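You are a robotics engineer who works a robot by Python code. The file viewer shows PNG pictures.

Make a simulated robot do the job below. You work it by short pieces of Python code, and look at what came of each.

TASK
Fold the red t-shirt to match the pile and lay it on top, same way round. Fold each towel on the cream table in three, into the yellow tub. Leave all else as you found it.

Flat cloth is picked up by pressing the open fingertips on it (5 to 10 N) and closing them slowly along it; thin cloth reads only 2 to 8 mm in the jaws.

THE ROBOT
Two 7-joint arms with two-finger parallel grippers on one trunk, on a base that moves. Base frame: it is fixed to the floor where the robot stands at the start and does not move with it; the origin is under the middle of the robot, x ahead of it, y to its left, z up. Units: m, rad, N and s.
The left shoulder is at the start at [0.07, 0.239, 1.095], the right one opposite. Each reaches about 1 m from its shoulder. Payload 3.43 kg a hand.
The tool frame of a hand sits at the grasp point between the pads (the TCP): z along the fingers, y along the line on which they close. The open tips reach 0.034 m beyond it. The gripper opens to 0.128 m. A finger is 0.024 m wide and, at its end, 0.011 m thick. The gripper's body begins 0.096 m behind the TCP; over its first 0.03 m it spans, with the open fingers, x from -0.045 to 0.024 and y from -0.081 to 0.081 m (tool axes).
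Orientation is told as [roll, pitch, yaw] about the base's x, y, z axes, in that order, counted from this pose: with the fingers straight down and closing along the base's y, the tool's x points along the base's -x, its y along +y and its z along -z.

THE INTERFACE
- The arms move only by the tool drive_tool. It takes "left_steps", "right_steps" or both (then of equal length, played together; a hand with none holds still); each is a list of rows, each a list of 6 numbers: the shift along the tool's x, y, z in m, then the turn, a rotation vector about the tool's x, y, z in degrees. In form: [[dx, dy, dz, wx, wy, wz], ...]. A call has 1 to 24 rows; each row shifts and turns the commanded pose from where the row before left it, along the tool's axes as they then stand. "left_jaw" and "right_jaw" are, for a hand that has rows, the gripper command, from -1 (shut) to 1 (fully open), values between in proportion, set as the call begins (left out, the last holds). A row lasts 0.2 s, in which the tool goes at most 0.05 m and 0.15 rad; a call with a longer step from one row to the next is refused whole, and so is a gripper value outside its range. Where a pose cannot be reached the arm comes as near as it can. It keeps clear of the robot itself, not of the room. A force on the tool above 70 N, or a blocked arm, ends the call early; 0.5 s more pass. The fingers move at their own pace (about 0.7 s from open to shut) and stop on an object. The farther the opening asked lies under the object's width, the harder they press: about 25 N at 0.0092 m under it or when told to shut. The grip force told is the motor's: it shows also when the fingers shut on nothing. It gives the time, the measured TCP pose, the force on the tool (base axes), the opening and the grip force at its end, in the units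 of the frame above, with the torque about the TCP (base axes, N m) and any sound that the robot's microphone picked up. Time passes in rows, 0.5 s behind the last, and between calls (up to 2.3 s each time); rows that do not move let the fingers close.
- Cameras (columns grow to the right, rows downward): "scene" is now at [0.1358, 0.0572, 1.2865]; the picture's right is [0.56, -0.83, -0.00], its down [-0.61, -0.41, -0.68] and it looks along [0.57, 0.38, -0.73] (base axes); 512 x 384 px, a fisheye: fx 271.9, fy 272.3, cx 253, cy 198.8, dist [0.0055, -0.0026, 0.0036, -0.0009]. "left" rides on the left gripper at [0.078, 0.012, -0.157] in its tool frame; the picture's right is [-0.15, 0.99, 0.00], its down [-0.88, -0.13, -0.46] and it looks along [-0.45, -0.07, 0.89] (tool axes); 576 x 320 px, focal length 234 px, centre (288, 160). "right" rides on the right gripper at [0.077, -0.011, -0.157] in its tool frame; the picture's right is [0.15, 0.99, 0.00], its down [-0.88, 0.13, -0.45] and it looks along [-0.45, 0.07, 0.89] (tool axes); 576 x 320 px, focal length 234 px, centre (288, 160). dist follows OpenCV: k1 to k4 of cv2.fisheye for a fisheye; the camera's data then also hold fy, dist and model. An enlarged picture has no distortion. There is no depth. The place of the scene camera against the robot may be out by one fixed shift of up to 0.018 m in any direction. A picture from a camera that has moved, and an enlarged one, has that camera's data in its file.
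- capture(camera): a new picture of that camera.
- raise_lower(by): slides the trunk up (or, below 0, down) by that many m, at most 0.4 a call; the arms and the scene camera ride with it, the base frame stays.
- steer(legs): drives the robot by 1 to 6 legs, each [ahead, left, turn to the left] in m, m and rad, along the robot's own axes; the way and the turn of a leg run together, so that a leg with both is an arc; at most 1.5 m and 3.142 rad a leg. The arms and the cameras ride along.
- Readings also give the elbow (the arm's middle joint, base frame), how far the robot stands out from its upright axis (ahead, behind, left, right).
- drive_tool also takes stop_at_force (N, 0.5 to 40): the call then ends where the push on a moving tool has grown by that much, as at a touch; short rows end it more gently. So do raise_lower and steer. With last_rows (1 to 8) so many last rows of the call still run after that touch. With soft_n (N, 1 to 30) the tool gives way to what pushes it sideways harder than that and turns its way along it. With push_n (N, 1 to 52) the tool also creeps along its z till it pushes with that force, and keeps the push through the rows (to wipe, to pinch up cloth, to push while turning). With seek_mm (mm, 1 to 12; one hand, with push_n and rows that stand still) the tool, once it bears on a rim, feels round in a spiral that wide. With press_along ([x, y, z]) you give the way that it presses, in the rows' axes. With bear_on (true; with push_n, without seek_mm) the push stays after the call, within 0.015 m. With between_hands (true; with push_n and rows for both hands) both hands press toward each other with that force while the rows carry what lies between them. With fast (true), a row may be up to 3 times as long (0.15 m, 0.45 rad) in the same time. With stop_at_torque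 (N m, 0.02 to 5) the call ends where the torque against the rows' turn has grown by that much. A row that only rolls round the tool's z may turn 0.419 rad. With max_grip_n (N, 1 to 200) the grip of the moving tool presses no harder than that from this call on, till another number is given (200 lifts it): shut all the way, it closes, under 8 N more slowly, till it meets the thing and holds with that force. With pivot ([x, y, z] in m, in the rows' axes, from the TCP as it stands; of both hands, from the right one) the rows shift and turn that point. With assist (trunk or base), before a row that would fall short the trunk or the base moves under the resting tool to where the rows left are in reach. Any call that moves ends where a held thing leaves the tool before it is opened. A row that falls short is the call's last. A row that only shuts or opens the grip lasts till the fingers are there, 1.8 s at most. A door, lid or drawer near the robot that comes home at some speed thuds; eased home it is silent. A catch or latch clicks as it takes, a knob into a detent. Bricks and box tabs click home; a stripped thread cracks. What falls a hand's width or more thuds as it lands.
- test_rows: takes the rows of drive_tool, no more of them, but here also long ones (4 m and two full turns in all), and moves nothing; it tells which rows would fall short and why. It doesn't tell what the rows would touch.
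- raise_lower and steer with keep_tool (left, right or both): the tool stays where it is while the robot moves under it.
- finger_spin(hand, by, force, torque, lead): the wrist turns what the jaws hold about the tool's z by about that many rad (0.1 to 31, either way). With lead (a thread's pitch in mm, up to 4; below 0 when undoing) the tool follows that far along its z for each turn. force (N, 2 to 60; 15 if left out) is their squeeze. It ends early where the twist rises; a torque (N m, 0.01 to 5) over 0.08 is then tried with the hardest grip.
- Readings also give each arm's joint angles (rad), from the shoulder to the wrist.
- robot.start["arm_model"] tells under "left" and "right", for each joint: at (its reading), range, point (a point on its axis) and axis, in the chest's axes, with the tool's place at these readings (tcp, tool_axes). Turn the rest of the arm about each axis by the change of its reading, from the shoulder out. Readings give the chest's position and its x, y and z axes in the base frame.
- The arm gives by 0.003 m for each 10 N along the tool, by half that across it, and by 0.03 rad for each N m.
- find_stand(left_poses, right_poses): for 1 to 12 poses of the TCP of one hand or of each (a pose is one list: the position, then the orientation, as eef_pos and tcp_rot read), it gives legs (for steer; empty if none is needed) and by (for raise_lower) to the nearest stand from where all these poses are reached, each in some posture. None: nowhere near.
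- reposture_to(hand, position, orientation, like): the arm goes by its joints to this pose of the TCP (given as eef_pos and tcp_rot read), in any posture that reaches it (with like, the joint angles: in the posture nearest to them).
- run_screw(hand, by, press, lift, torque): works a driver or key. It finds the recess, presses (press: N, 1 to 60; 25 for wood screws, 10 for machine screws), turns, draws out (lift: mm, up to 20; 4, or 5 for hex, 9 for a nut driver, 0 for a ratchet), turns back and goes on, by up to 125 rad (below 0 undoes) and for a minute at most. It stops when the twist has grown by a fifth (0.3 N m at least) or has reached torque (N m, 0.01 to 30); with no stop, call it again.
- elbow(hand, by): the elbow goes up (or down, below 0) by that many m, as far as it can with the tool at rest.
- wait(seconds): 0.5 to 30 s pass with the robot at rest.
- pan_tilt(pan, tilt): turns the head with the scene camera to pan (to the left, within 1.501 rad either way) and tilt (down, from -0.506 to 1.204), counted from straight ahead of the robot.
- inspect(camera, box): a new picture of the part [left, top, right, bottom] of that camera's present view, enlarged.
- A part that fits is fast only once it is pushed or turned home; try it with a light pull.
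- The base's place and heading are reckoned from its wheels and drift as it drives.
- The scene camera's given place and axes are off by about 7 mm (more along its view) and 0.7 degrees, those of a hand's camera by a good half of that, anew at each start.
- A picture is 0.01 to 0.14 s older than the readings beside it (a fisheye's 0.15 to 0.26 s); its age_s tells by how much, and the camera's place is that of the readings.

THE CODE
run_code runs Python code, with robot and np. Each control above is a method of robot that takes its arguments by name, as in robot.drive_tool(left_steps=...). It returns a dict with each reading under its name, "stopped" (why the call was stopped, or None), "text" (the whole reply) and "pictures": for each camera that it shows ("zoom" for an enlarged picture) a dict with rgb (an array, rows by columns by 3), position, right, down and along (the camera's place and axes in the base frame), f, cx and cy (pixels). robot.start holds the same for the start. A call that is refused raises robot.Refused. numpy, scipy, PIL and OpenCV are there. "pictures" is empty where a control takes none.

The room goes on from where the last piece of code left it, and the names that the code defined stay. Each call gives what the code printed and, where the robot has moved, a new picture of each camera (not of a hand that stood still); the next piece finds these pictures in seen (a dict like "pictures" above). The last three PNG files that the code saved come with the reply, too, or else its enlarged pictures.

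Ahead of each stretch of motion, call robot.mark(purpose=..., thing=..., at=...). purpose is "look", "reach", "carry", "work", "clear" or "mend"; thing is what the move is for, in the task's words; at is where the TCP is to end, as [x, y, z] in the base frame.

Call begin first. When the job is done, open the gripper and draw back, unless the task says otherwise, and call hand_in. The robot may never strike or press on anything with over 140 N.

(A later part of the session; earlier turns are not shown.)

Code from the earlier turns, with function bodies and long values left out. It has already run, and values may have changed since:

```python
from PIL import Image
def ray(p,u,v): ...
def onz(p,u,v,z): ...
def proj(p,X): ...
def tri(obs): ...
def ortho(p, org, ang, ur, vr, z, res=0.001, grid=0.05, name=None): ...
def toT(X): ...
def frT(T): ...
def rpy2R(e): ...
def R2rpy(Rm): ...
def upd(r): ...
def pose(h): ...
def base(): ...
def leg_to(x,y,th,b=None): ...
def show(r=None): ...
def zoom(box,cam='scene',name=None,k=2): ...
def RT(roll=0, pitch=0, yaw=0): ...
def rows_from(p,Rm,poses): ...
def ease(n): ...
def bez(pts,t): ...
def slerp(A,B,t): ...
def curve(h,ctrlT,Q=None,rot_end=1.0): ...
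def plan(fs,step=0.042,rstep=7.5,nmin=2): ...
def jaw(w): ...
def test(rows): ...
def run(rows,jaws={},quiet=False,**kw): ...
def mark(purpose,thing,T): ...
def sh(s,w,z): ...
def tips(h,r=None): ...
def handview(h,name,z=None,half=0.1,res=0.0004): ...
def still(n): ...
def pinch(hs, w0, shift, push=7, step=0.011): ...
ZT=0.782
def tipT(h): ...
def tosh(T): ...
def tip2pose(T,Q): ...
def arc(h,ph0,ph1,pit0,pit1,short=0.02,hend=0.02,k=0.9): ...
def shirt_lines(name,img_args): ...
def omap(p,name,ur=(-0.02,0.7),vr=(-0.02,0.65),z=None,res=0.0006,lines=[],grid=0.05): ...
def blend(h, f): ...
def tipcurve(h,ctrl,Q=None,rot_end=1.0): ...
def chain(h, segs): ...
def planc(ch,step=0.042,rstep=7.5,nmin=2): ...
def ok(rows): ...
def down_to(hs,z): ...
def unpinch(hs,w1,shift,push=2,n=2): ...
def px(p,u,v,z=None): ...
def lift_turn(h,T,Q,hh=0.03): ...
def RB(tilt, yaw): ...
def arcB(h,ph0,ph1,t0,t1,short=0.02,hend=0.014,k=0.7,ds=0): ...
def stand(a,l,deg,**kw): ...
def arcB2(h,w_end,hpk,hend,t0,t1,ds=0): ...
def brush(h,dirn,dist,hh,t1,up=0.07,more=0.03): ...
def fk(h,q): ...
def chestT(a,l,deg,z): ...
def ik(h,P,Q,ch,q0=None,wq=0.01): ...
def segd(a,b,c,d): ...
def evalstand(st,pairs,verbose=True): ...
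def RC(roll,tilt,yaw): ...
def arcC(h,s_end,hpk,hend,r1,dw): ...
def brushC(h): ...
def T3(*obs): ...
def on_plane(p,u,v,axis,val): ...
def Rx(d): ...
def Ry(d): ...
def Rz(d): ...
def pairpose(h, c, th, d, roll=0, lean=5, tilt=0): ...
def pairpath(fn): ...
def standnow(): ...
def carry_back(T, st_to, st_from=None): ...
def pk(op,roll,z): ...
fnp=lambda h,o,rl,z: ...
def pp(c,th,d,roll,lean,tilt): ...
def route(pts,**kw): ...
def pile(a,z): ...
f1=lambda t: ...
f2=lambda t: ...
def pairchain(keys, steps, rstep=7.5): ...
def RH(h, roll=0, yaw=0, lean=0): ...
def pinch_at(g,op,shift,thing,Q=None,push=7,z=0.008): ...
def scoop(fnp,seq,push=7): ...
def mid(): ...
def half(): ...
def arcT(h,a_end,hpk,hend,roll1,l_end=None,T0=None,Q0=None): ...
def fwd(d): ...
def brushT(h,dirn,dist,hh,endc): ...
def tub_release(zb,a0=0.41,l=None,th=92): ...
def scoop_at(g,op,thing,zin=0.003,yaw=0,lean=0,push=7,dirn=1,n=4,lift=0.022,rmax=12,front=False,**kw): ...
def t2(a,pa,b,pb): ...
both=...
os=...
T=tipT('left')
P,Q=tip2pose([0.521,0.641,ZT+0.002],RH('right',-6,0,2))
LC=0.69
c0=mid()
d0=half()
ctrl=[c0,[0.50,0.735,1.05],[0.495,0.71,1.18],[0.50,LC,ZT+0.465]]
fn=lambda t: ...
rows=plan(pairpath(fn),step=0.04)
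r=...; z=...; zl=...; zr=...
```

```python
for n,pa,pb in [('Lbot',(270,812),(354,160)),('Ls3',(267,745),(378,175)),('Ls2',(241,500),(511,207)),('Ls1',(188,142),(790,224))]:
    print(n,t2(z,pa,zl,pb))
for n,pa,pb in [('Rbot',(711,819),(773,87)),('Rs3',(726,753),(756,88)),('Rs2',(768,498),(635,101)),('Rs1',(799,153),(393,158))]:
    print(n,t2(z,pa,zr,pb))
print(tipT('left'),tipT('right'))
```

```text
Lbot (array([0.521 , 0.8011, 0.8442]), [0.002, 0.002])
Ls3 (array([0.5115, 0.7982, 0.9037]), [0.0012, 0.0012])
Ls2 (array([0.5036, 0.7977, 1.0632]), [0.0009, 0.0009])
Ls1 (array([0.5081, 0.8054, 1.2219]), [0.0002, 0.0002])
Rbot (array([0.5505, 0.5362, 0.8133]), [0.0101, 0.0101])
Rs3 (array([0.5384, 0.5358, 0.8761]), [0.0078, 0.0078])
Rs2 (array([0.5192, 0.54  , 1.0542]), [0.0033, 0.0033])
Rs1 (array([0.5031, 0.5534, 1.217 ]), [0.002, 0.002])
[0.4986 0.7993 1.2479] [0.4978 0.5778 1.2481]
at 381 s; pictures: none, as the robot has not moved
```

```python
keys=[(mid(),90,half(),-50,0,0),
      ([[0.49,LC,1.205],[0.37,LC,1.10],[0.19,LC,0.93],[0.125,LC,ZT+0.05]],90,0.114,-20,0,0),
      ([[0.085,LC,ZT+0.025],[0.048,LC,ZT+0.02]],90,0.114,0,0,0)]
rows=pairchain(keys,[0.038,0.024])
print(len(rows['left']))
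if ok(rows):
    mark("work","green towel (lay flat)",[0.048,LC+0.114,ZT+0.054])
    r=run(rows)
    z=zoom([175,170,345,335],name='z.png',k=2)
    both((0.0,0.36),(0.65,0.89),(0.49,0.73))
    for f in('/tmp/ol.png','/tmp/or.png'): os.remove(f)
    omap(z,'o.png',ur=(0.0,0.56),vr=(0.47,0.91),res=0.0006,grid=0.02,z=ZT+0.003)
```

```text
28
t 391.0 stopped None base [-0.311   0.7171] -0.011 chest z 1.2669 out [0.51, 0.3, 0.49, 0.54]
  left T [0.0488 0.8021 0.8363] rpy [  0.    0.2 -89.6] F [0.9, -0.1, 0.4] w 0.0043 g 24.9 elb [0.1247 1.1289 1.108 ] q [1.171, 0.497, -1.799, 2.325, 1.025, -1.524, 0.332]
  right T [0.0491 0.5774 0.8357] rpy [ 0.3  0.  89.8] F [0.4, 0.4, 0.0] w 0.0034 g 25.4 elb [0.0956 0.2481 1.131 ] q [1.213, 0.625, -1.854, 2.363, 1.014, -1.45, 0.232]
  >> left joints allow a turn about the tool's z of: [3.84, -2.967]
  >> right joints allow a turn about the tool's z of: [3.142, -3.665]
at 391 s; pictures: scene, right, left, z.png, c.png, o.png
```

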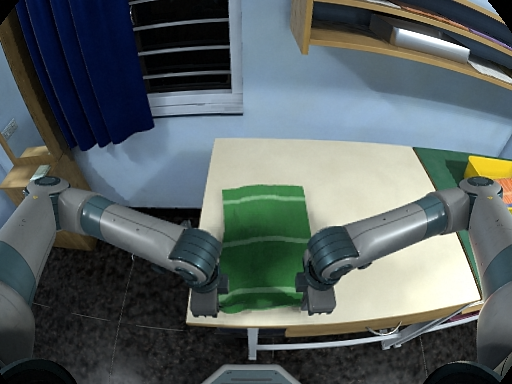

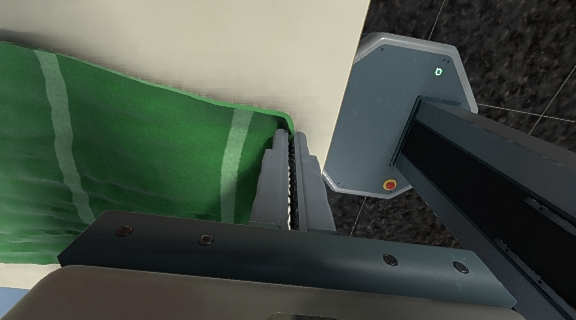

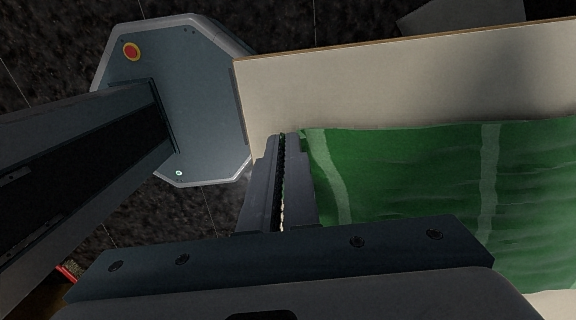

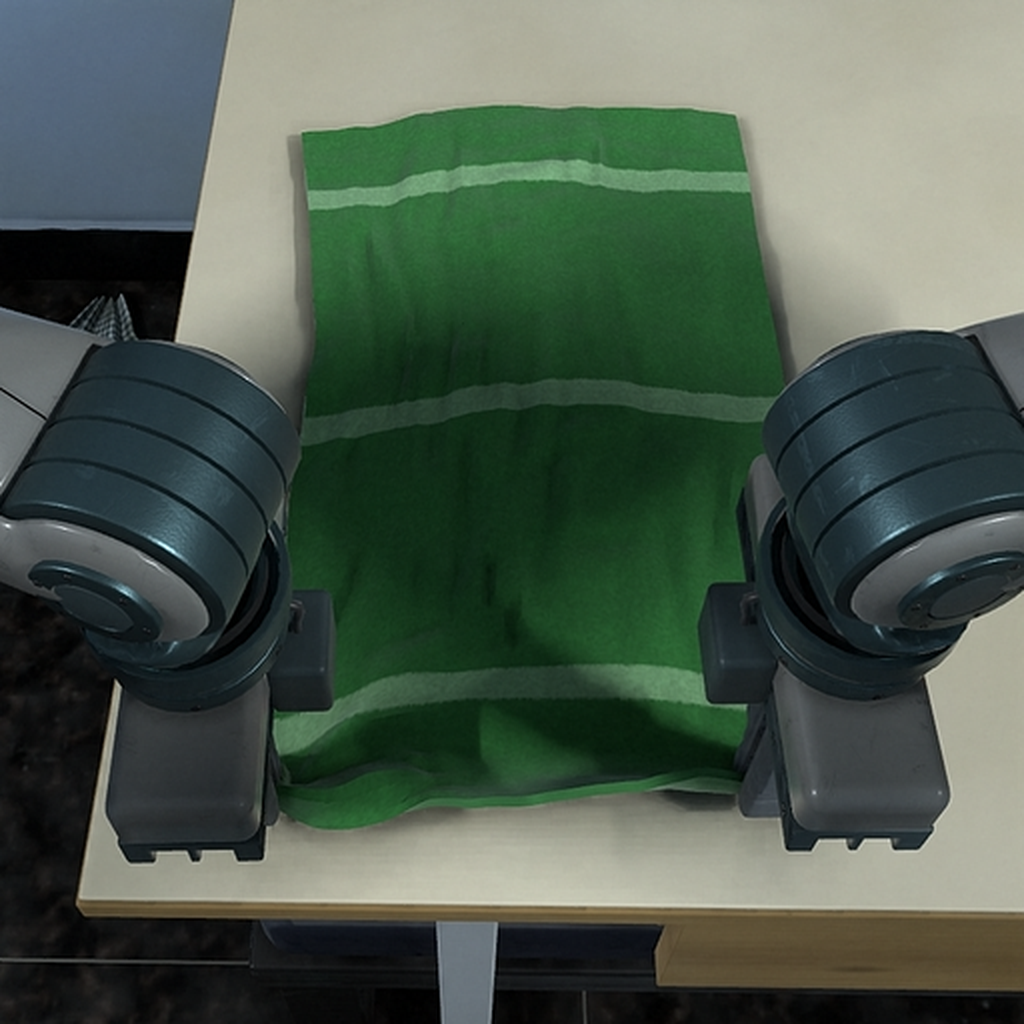

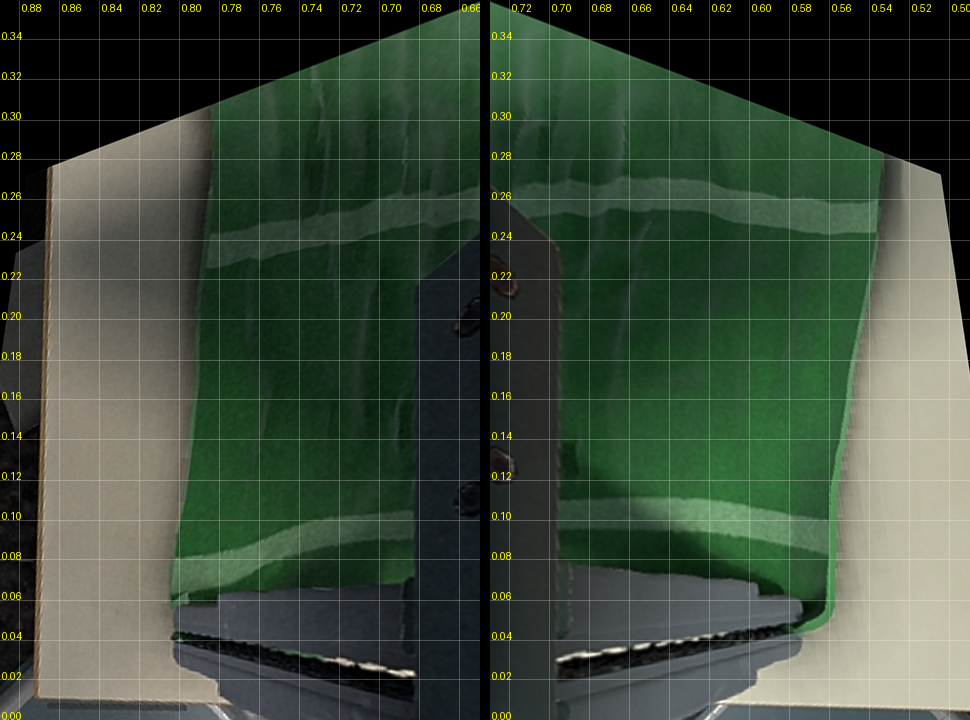

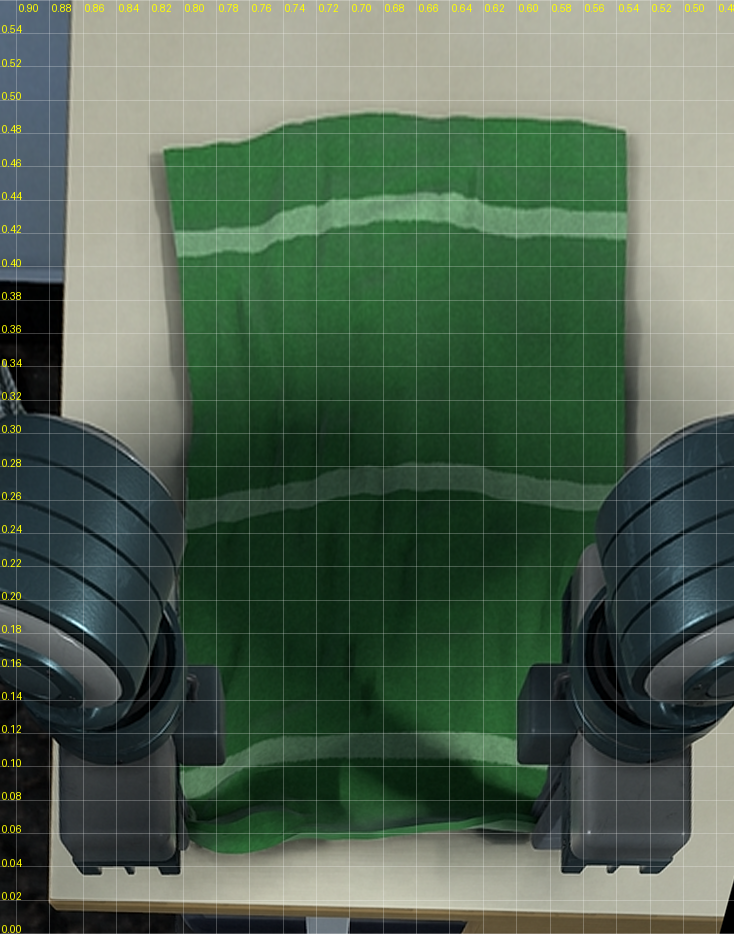

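```python
mark("work","green towel (first fold)",[0.291,0.784,ZT+0.049])
TL={'left':tipT('left')+[-0.001,-0.006,0],'right':tipT('right')+[-0.013,-0.008,0]}
ch={h:[tipcurve(h,[TL[h]]),arcT(h,{'left':0.282,'right':0.292}[h],0.07,0.016,15,{'left':0.784,'right':0.555}[h],T0=TL[h],Q0=pose(h)[1])] for h in TL}
rows=planc(ch,step=[0.012,0.03])
print(len(rows['left']))
if ok(rows):
    r=run(rows)
    z=zoom([180,165,350,325],name='z.png',k=2)
    both((0.1,0.5),(0.64,0.88),(0.47,0.71),z=ZT+0.006)
    for f in('/tmp/ol.png','/tmp/or.png'): os.remove(f)
    omap(z,'o.png',ur=(0.1,0.52),vr=(0.46,0.90),res=0.0005,grid=0.02,z=ZT+0.006)
```

```text
20
t 395.9 stopped None base [-0.3111  0.7172] -0.011 chest z 1.2675 out [0.73, 0.3, 0.42, 0.48]
  left T [0.291  0.7825 0.8325] rpy [-14.9  -0.3 -90.1] F [-0.8, -1.2, 5.2] w 0.0043 g 25.2 elb [0.1625 1.0569 1.141 ] q [1.265, 0.325, -1.623, 1.351, 1.543, -1.489, -0.534]
  right T [0.3003 0.5553 0.8327] rpy [14.6 -0.1 90.1] F [-0.7, 0.4, 0.9] w 0.0034 g 24.8 elb [0.1432 0.3132 1.168 ] q [1.33, 0.456, -1.726, 1.377, 1.607, -1.426, -0.667]
  >> left joints allow a turn about the tool's z of: [2.443, -3.491]
  >> right joints allow a turn about the tool's z of: [3.665, -2.269]
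at 396 s; pictures: scene, right, left, z.png, c.png, o.png
```

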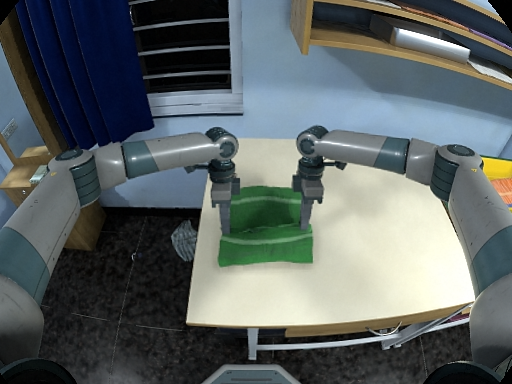

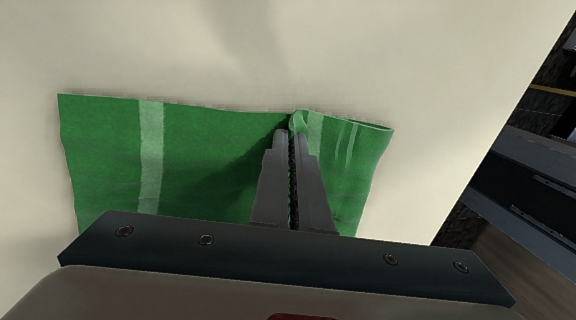

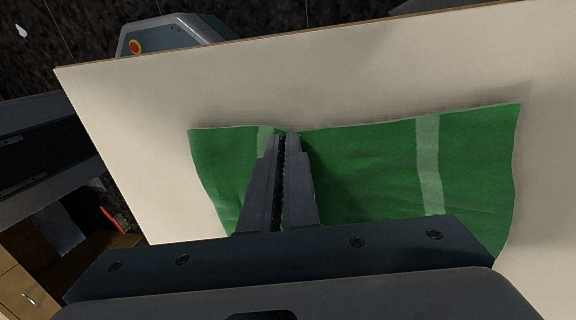

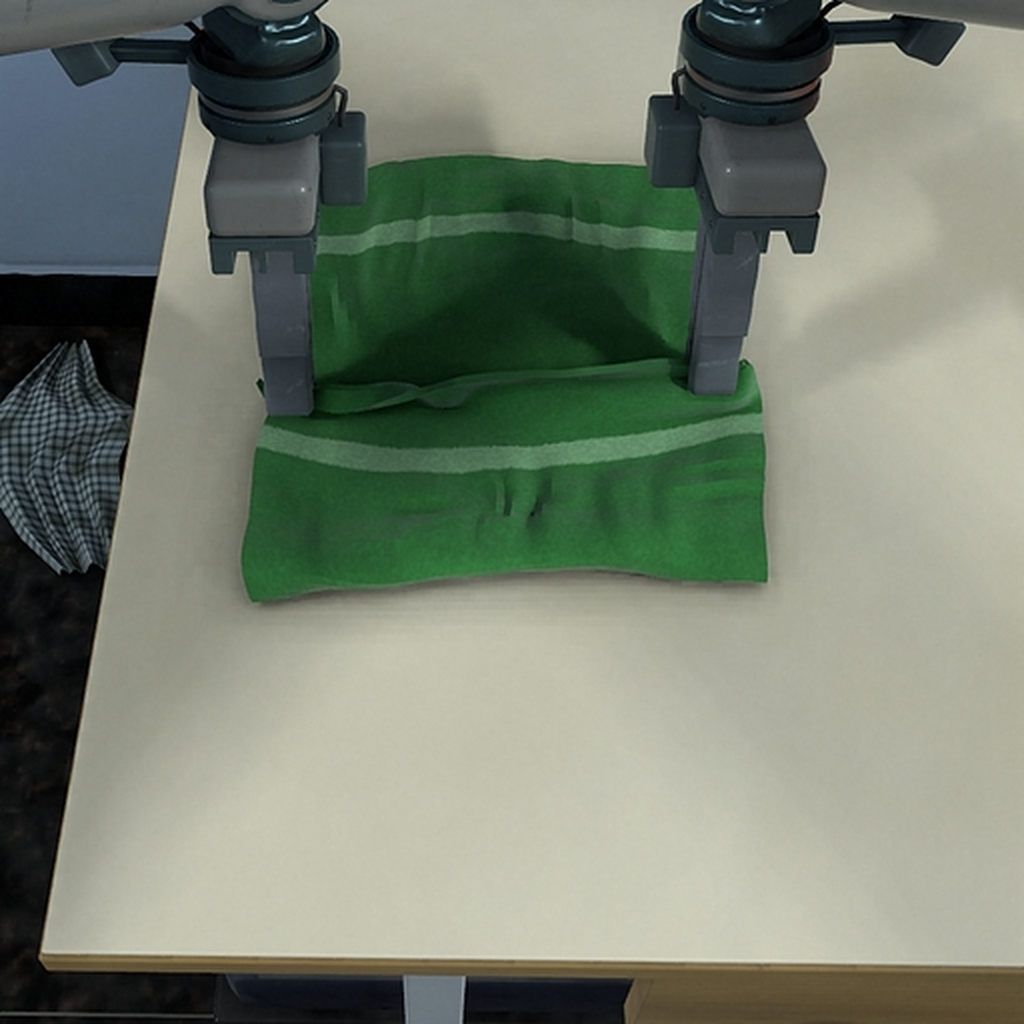

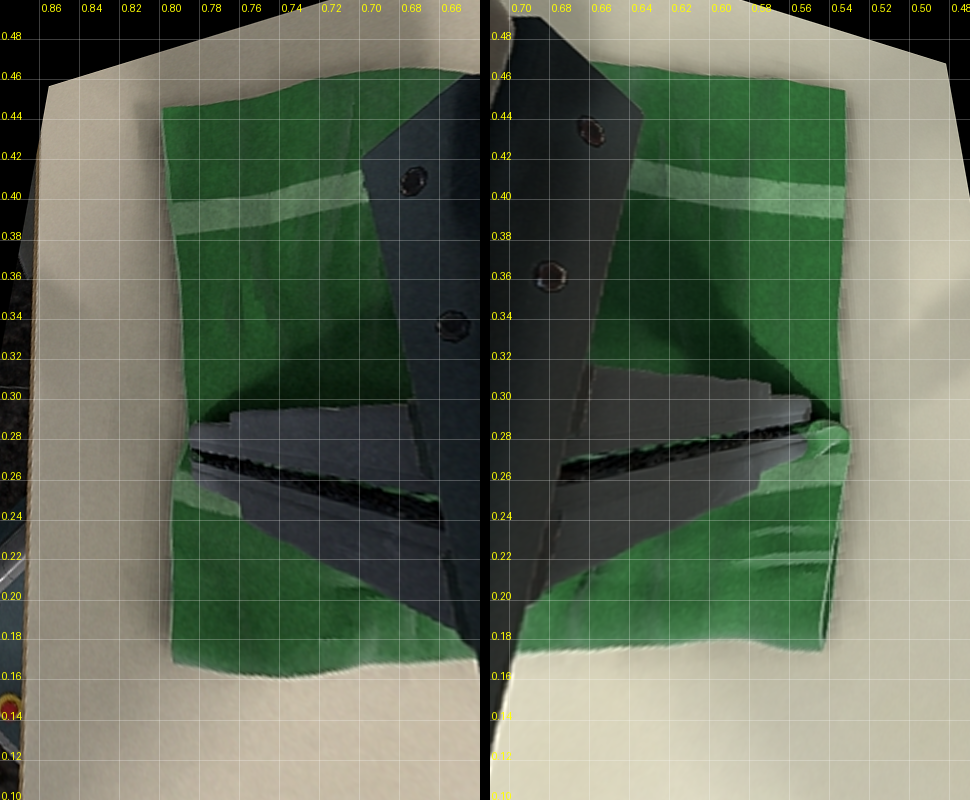

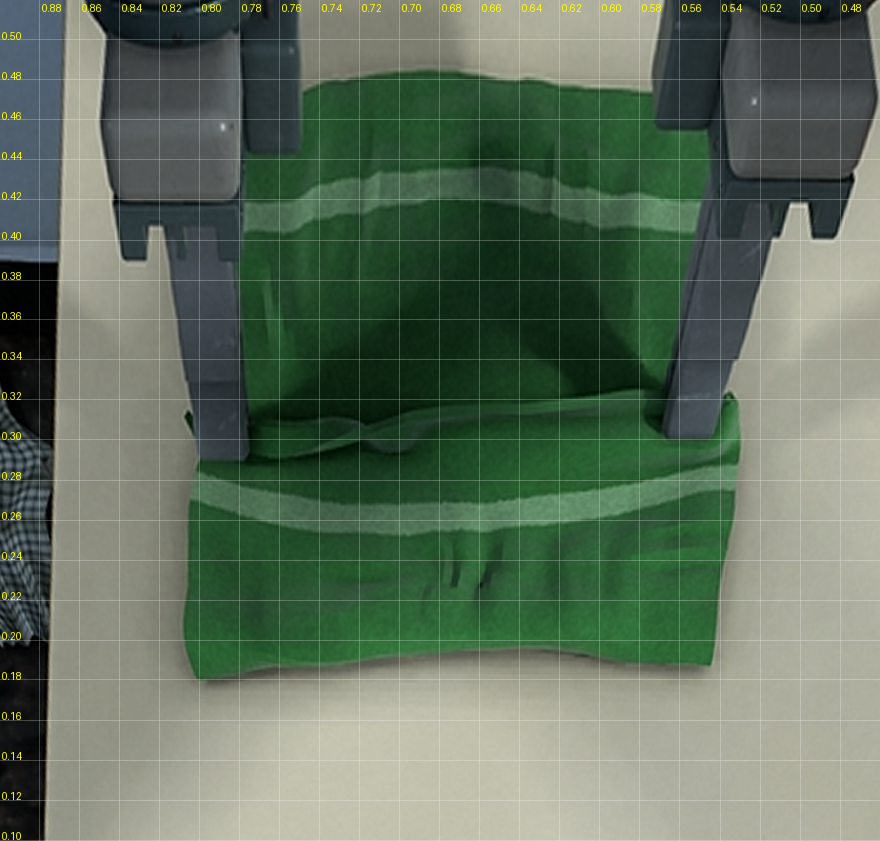

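```python
zl=zoom([230,90,370,170],cam='left'); zr=zoom([220,90,360,170],cam='right')
Image.fromarray(np.vstack([zl['rgb'],zr['rgb']])).resize((1152,1280),Image.LANCZOS).save('zz.png')
z=zoom([212,212,280,252],name='z.png',k=2)
```

```text
at 396 s; pictures: zz.png, z.png
```

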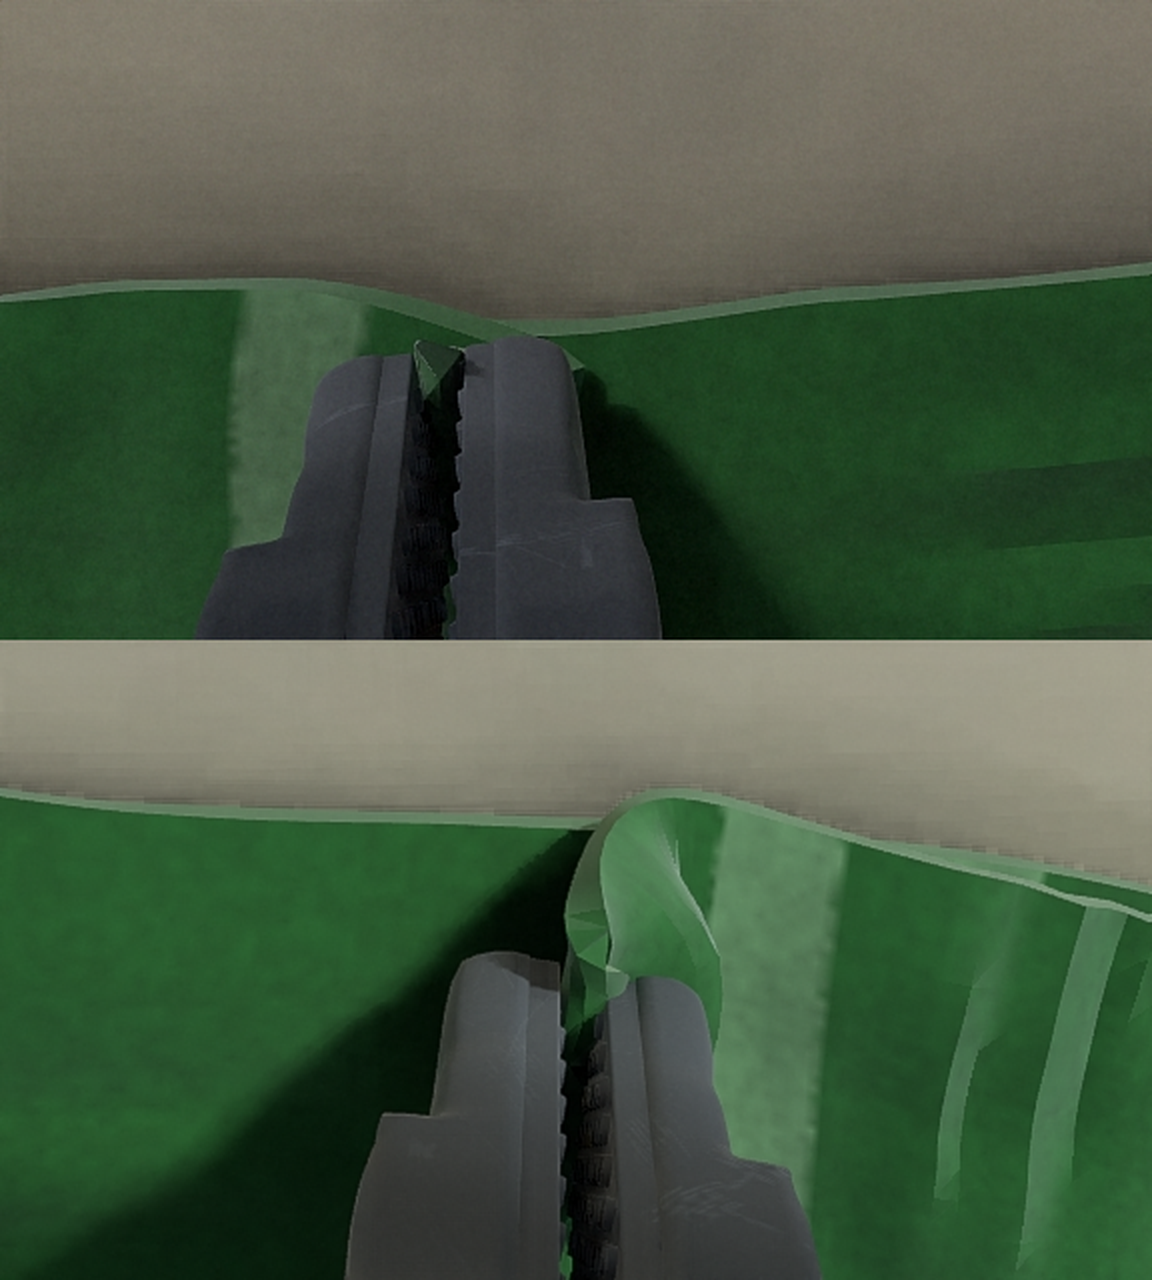

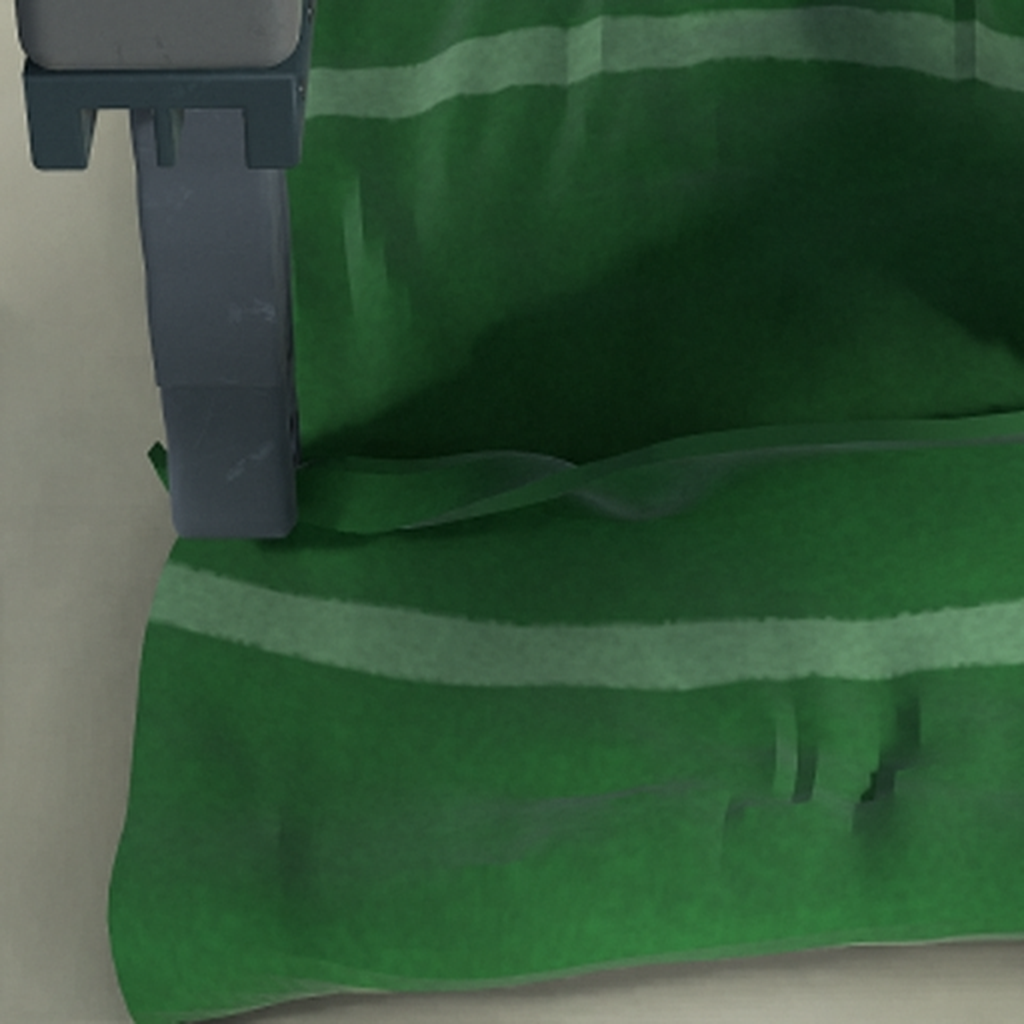

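```python
E={'left':[0.4405,0.781],'right':[0.4455,0.551]}
ch={h:brushT(h,1,0.06,0.013,[[0.42,E[h][1],ZT+0.036],E[h]+[ZT+0.03]]) for h in E}
rows=planc(ch,step=[0.006,0.016,0.03])
print(len(rows['left']))
if ok(rows):
    mark("reach","green towel's far corners",[0.4405,0.781,ZT+0.064])
    r=run(rows,{'left':0.028,'right':0.028})
    z=zoom([190,160,340,290],name='z.png',k=2)
    both((0.16,0.52),(0.64,0.88),(0.47,0.71),z=ZT+0.005)
    for f in('/tmp/ol.png','/tmp/or.png'): os.remove(f)
    omap(z,'o.png',ur=(0.1,0.52),vr=(0.46,0.90),res=0.0005,grid=0.02,z=ZT+0.006)
```

```text
12
t 399.1 stopped None base [-0.3111  0.7172] -0.011 chest z 1.2671 out [0.82, 0.3, 0.35, 0.42]
  left T [0.4405 0.7811 0.8442] rpy [ -0.1   0.2 -90.2] F [-0.4, 0.2, 0.1] w 0.0282 g 0.0 elb [0.1807 0.9894 1.162 ] q [1.326, 0.164, -1.625, 0.913, 1.429, -1.351, -0.791]
  right T [0.4461 0.5506 0.8456] rpy [ 0.   0.  90.1] F [-0.5, -0.2, 0.0] w 0.0282 g 0.1 elb [0.1655 0.3754 1.175 ] q [1.358, 0.304, -1.686, 0.967, 1.497, -1.306, -0.901]
  >> left joints allow a turn about the tool's z of: [2.094, -3.84]
  >> right joints allow a turn about the tool's z of: [3.84, -2.094]
at 399 s; pictures: scene, right, left, z.png, c.png, o.png
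```

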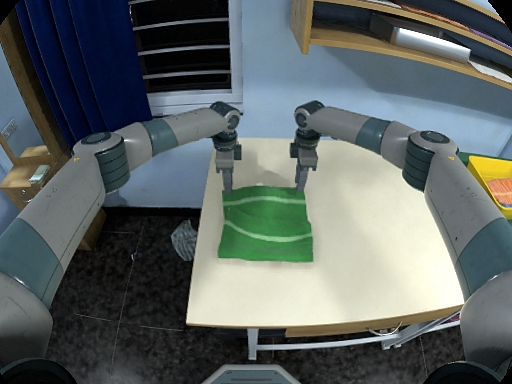

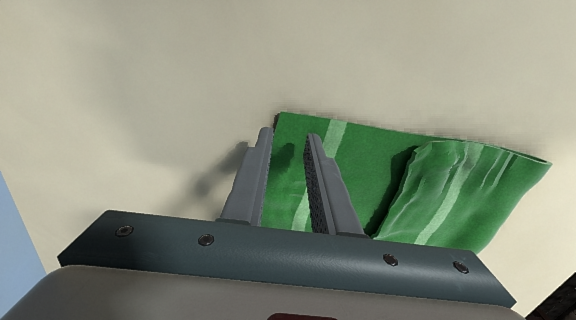

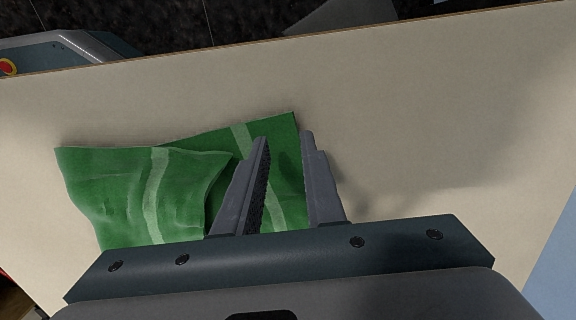

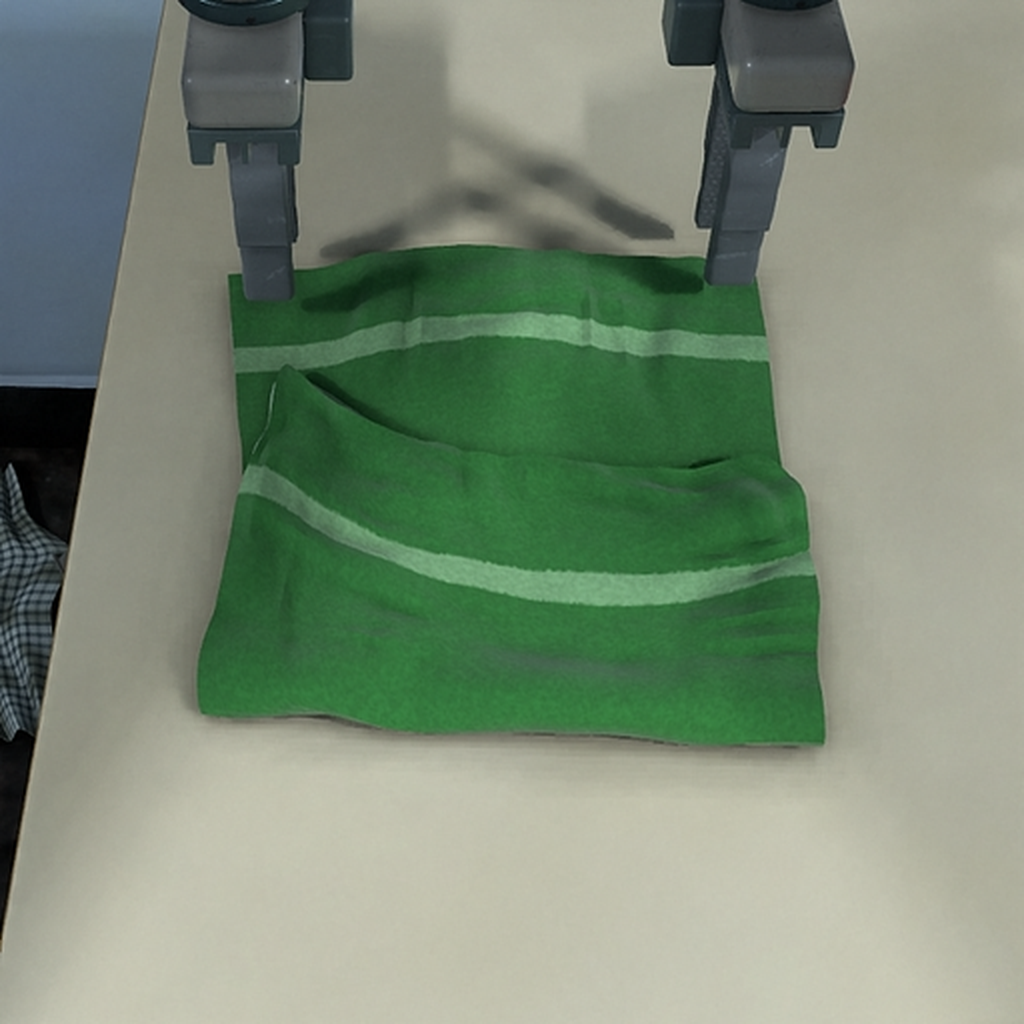

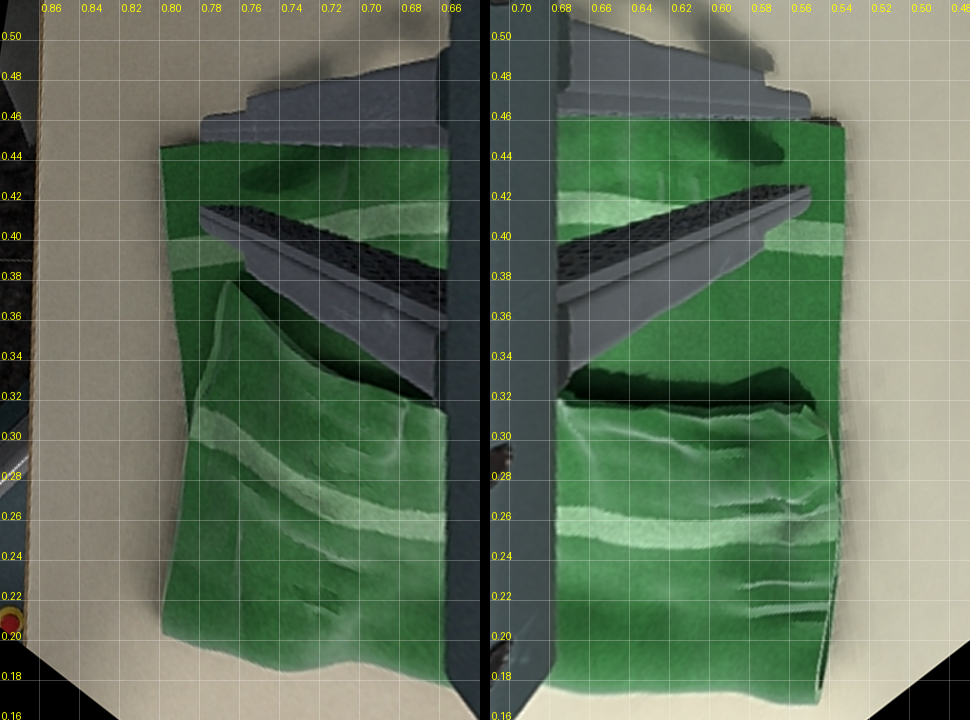

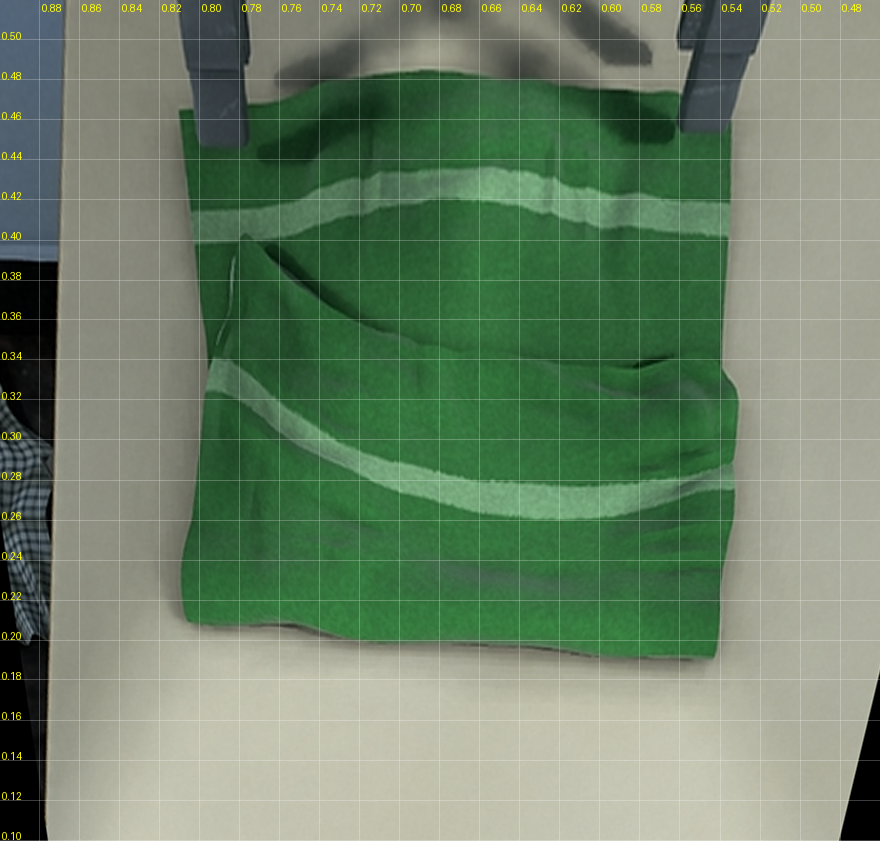

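```python
zl=zoom([130,110,270,230],cam='left',name='zl.png',k=2)
z=zoom([212,188,280,256],name='z.png',k=2)
zr=zoom([330,120,470,250],cam='right',name='zr.png',k=2)
```

```text
at 399 s; pictures: zl.png, z.png, zr.png
```

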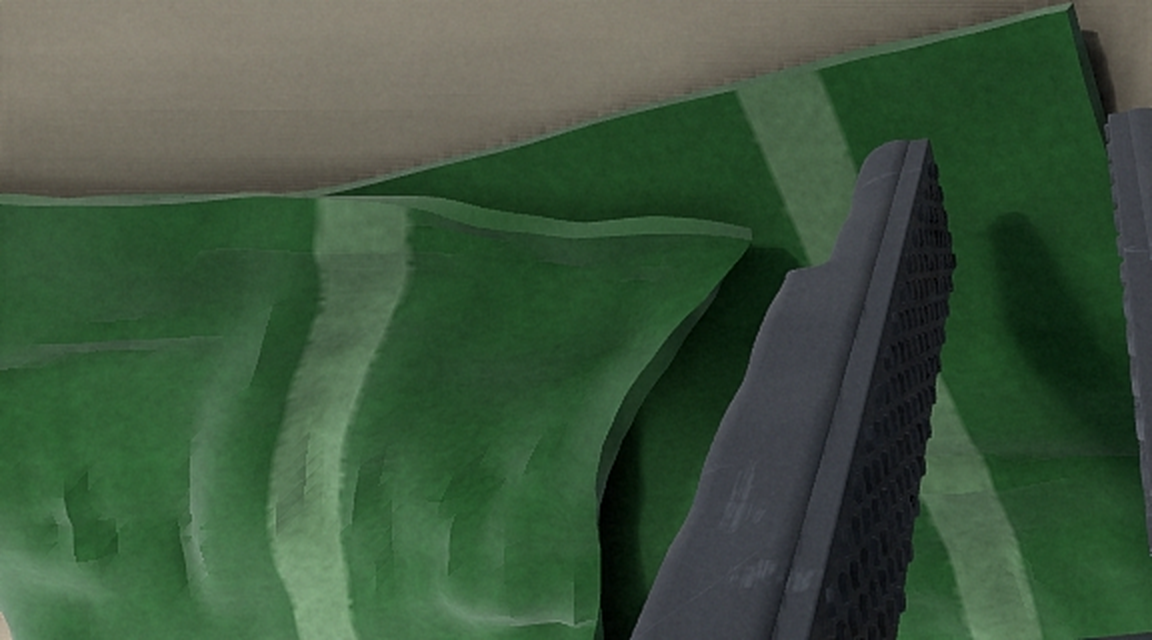

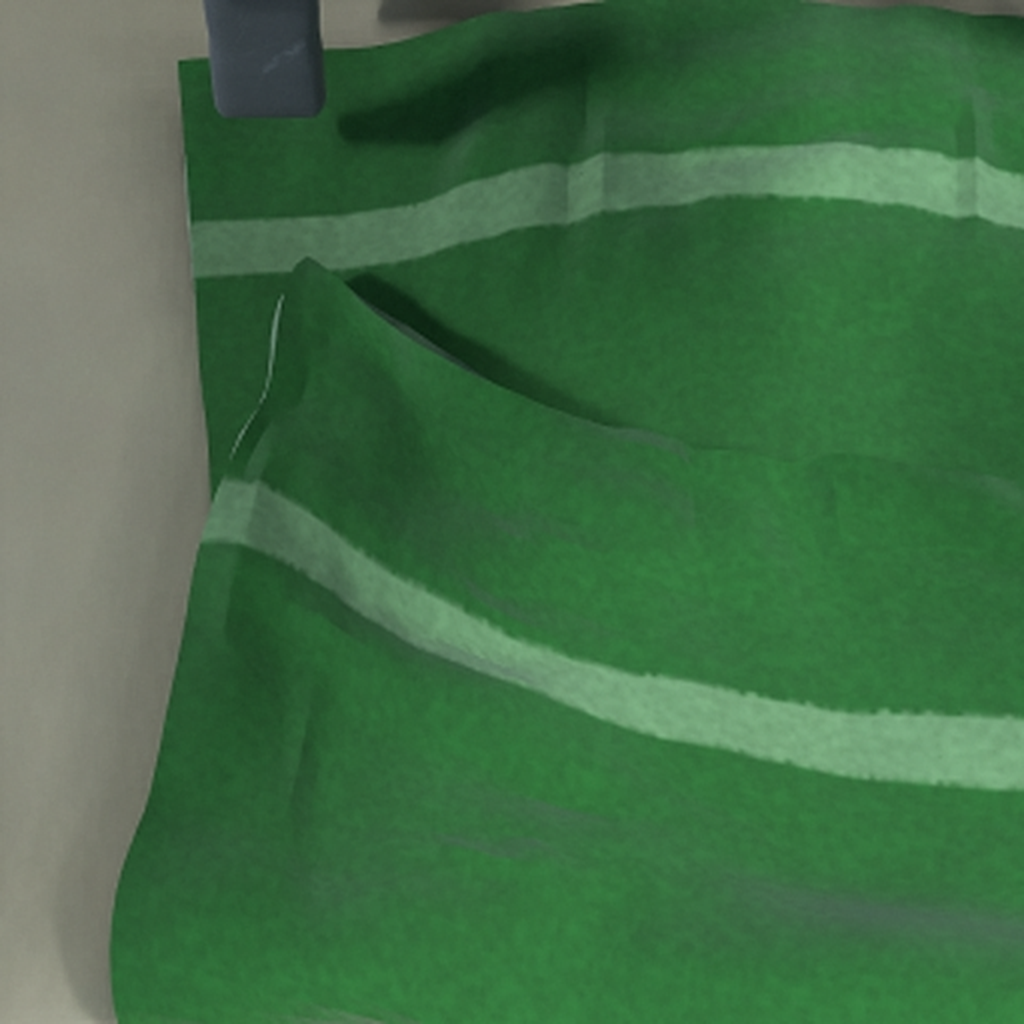

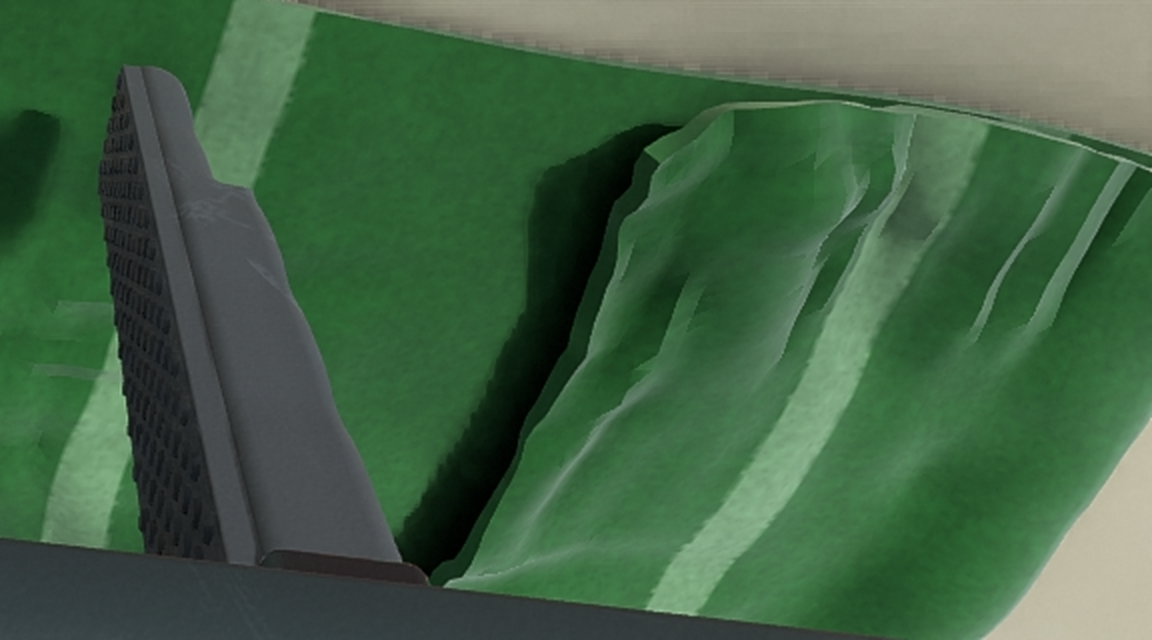

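```python
for n,pa,pb in [('flapc',(308,258),(750,232)),('farc',(178,60),(1072,6)),('fars',(192,248),(780,80)),('flaps',(210,510),(363,198))]:
    print(n,t2(z,pa,zl,pb))
print(tipT('left'),tipT('right'))
```

```text
flapc (array([0.3871, 0.7751, 0.8072]), [0.0004, 0.0004])
farc (array([0.4471, 0.8067, 0.8077]), [0.0011, 0.0011])
fars (array([0.3966, 0.8004, 0.8006]), [0.0019, 0.0019])
flaps (array([0.3213, 0.7917, 0.8045]), [0.002, 0.002])
[0.4404 0.7812 0.8102] [0.4461 0.5506 0.8116]
at 399 s; pictures: none, as the robot has not moved
```

```python
_mark=mark
def mark(purpose,thing,T): _mark("mend",thing,T)
r=scoop_at({'left':[0.349,0.761],'right':[0.288,0.558]},0.045,"green towel's first flap",zin=0.0008,dirn=-1,rmax=1.5,push=5,lift=0.024)
mark=_mark
zl=zoom([210,80,390,180],cam='left'); zr=zoom([200,80,380,180],cam='right')
Image.fromarray(np.vstack([zl['rgb'],zr['rgb']])).resize((1152,1280),Image.LANCZOS).save('zz.png')
both((0.16,0.52),(0.64,0.88),(0.47,0.71),z=ZT+0.005)
for f in('/tmp/ol.png','/tmp/or.png'): os.remove(f)
z=zoom([190,160,340,290],name='z.png',k=2)
```

```text
touch [('left', 5.3, [0.0056, 0.005]), ('right', 4.2, [0.0044, 0.005])]
[('left', 0.0344, 5.0, [0.0057, 0.0049]), ('right', 0.0332, 4.4, [0.0039, 0.0049])]
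[('left', 0.0229, 4.2, [0.0058, 0.0054]), ('right', 0.0226, 4.5, [0.0041, 0.0047])]
[('left', 0.0127, 5.0, [0.0057, 0.0053]), ('right', 0.0124, 4.6, [0.0041, 0.0047])]
[('left', 0.004, 4.8, [0.0057, 0.0053]), ('right', 0.0059, 5.3, [0.0041, 0.0045])]
t 407.9 stopped None base [-0.311   0.7171] -0.011 chest z 1.267 out [0.73, 0.3, 0.39, 0.51]
  left T [0.3557 0.7606 0.8215] rpy [ -1.5  -0.1 -89.8] F [2.8, 1.2, 4.8] w 0.004 g 7.6 elb [0.1705 1.0309 1.145 ] q [1.285, 0.262, -1.658, 1.272, 1.368, -1.347, -0.511]
  right T [0.2943 0.5576 0.8203] rpy [ 1.4  0.2 89.8] F [3.2, 0.6, 5.3] w 0.0059 g 14.2 elb [0.1281 0.2846 1.164 ] q [1.316, 0.531, -1.751, 1.611, 1.346, -1.29, -0.449]
  >> left joints allow a turn about the tool's z of: [2.443, -4.189]
  >> right joints allow a turn about the tool's z of: [3.491, -2.443]
at 408 s; pictures: scene, right, left, zz.png, c.png, z.png
```

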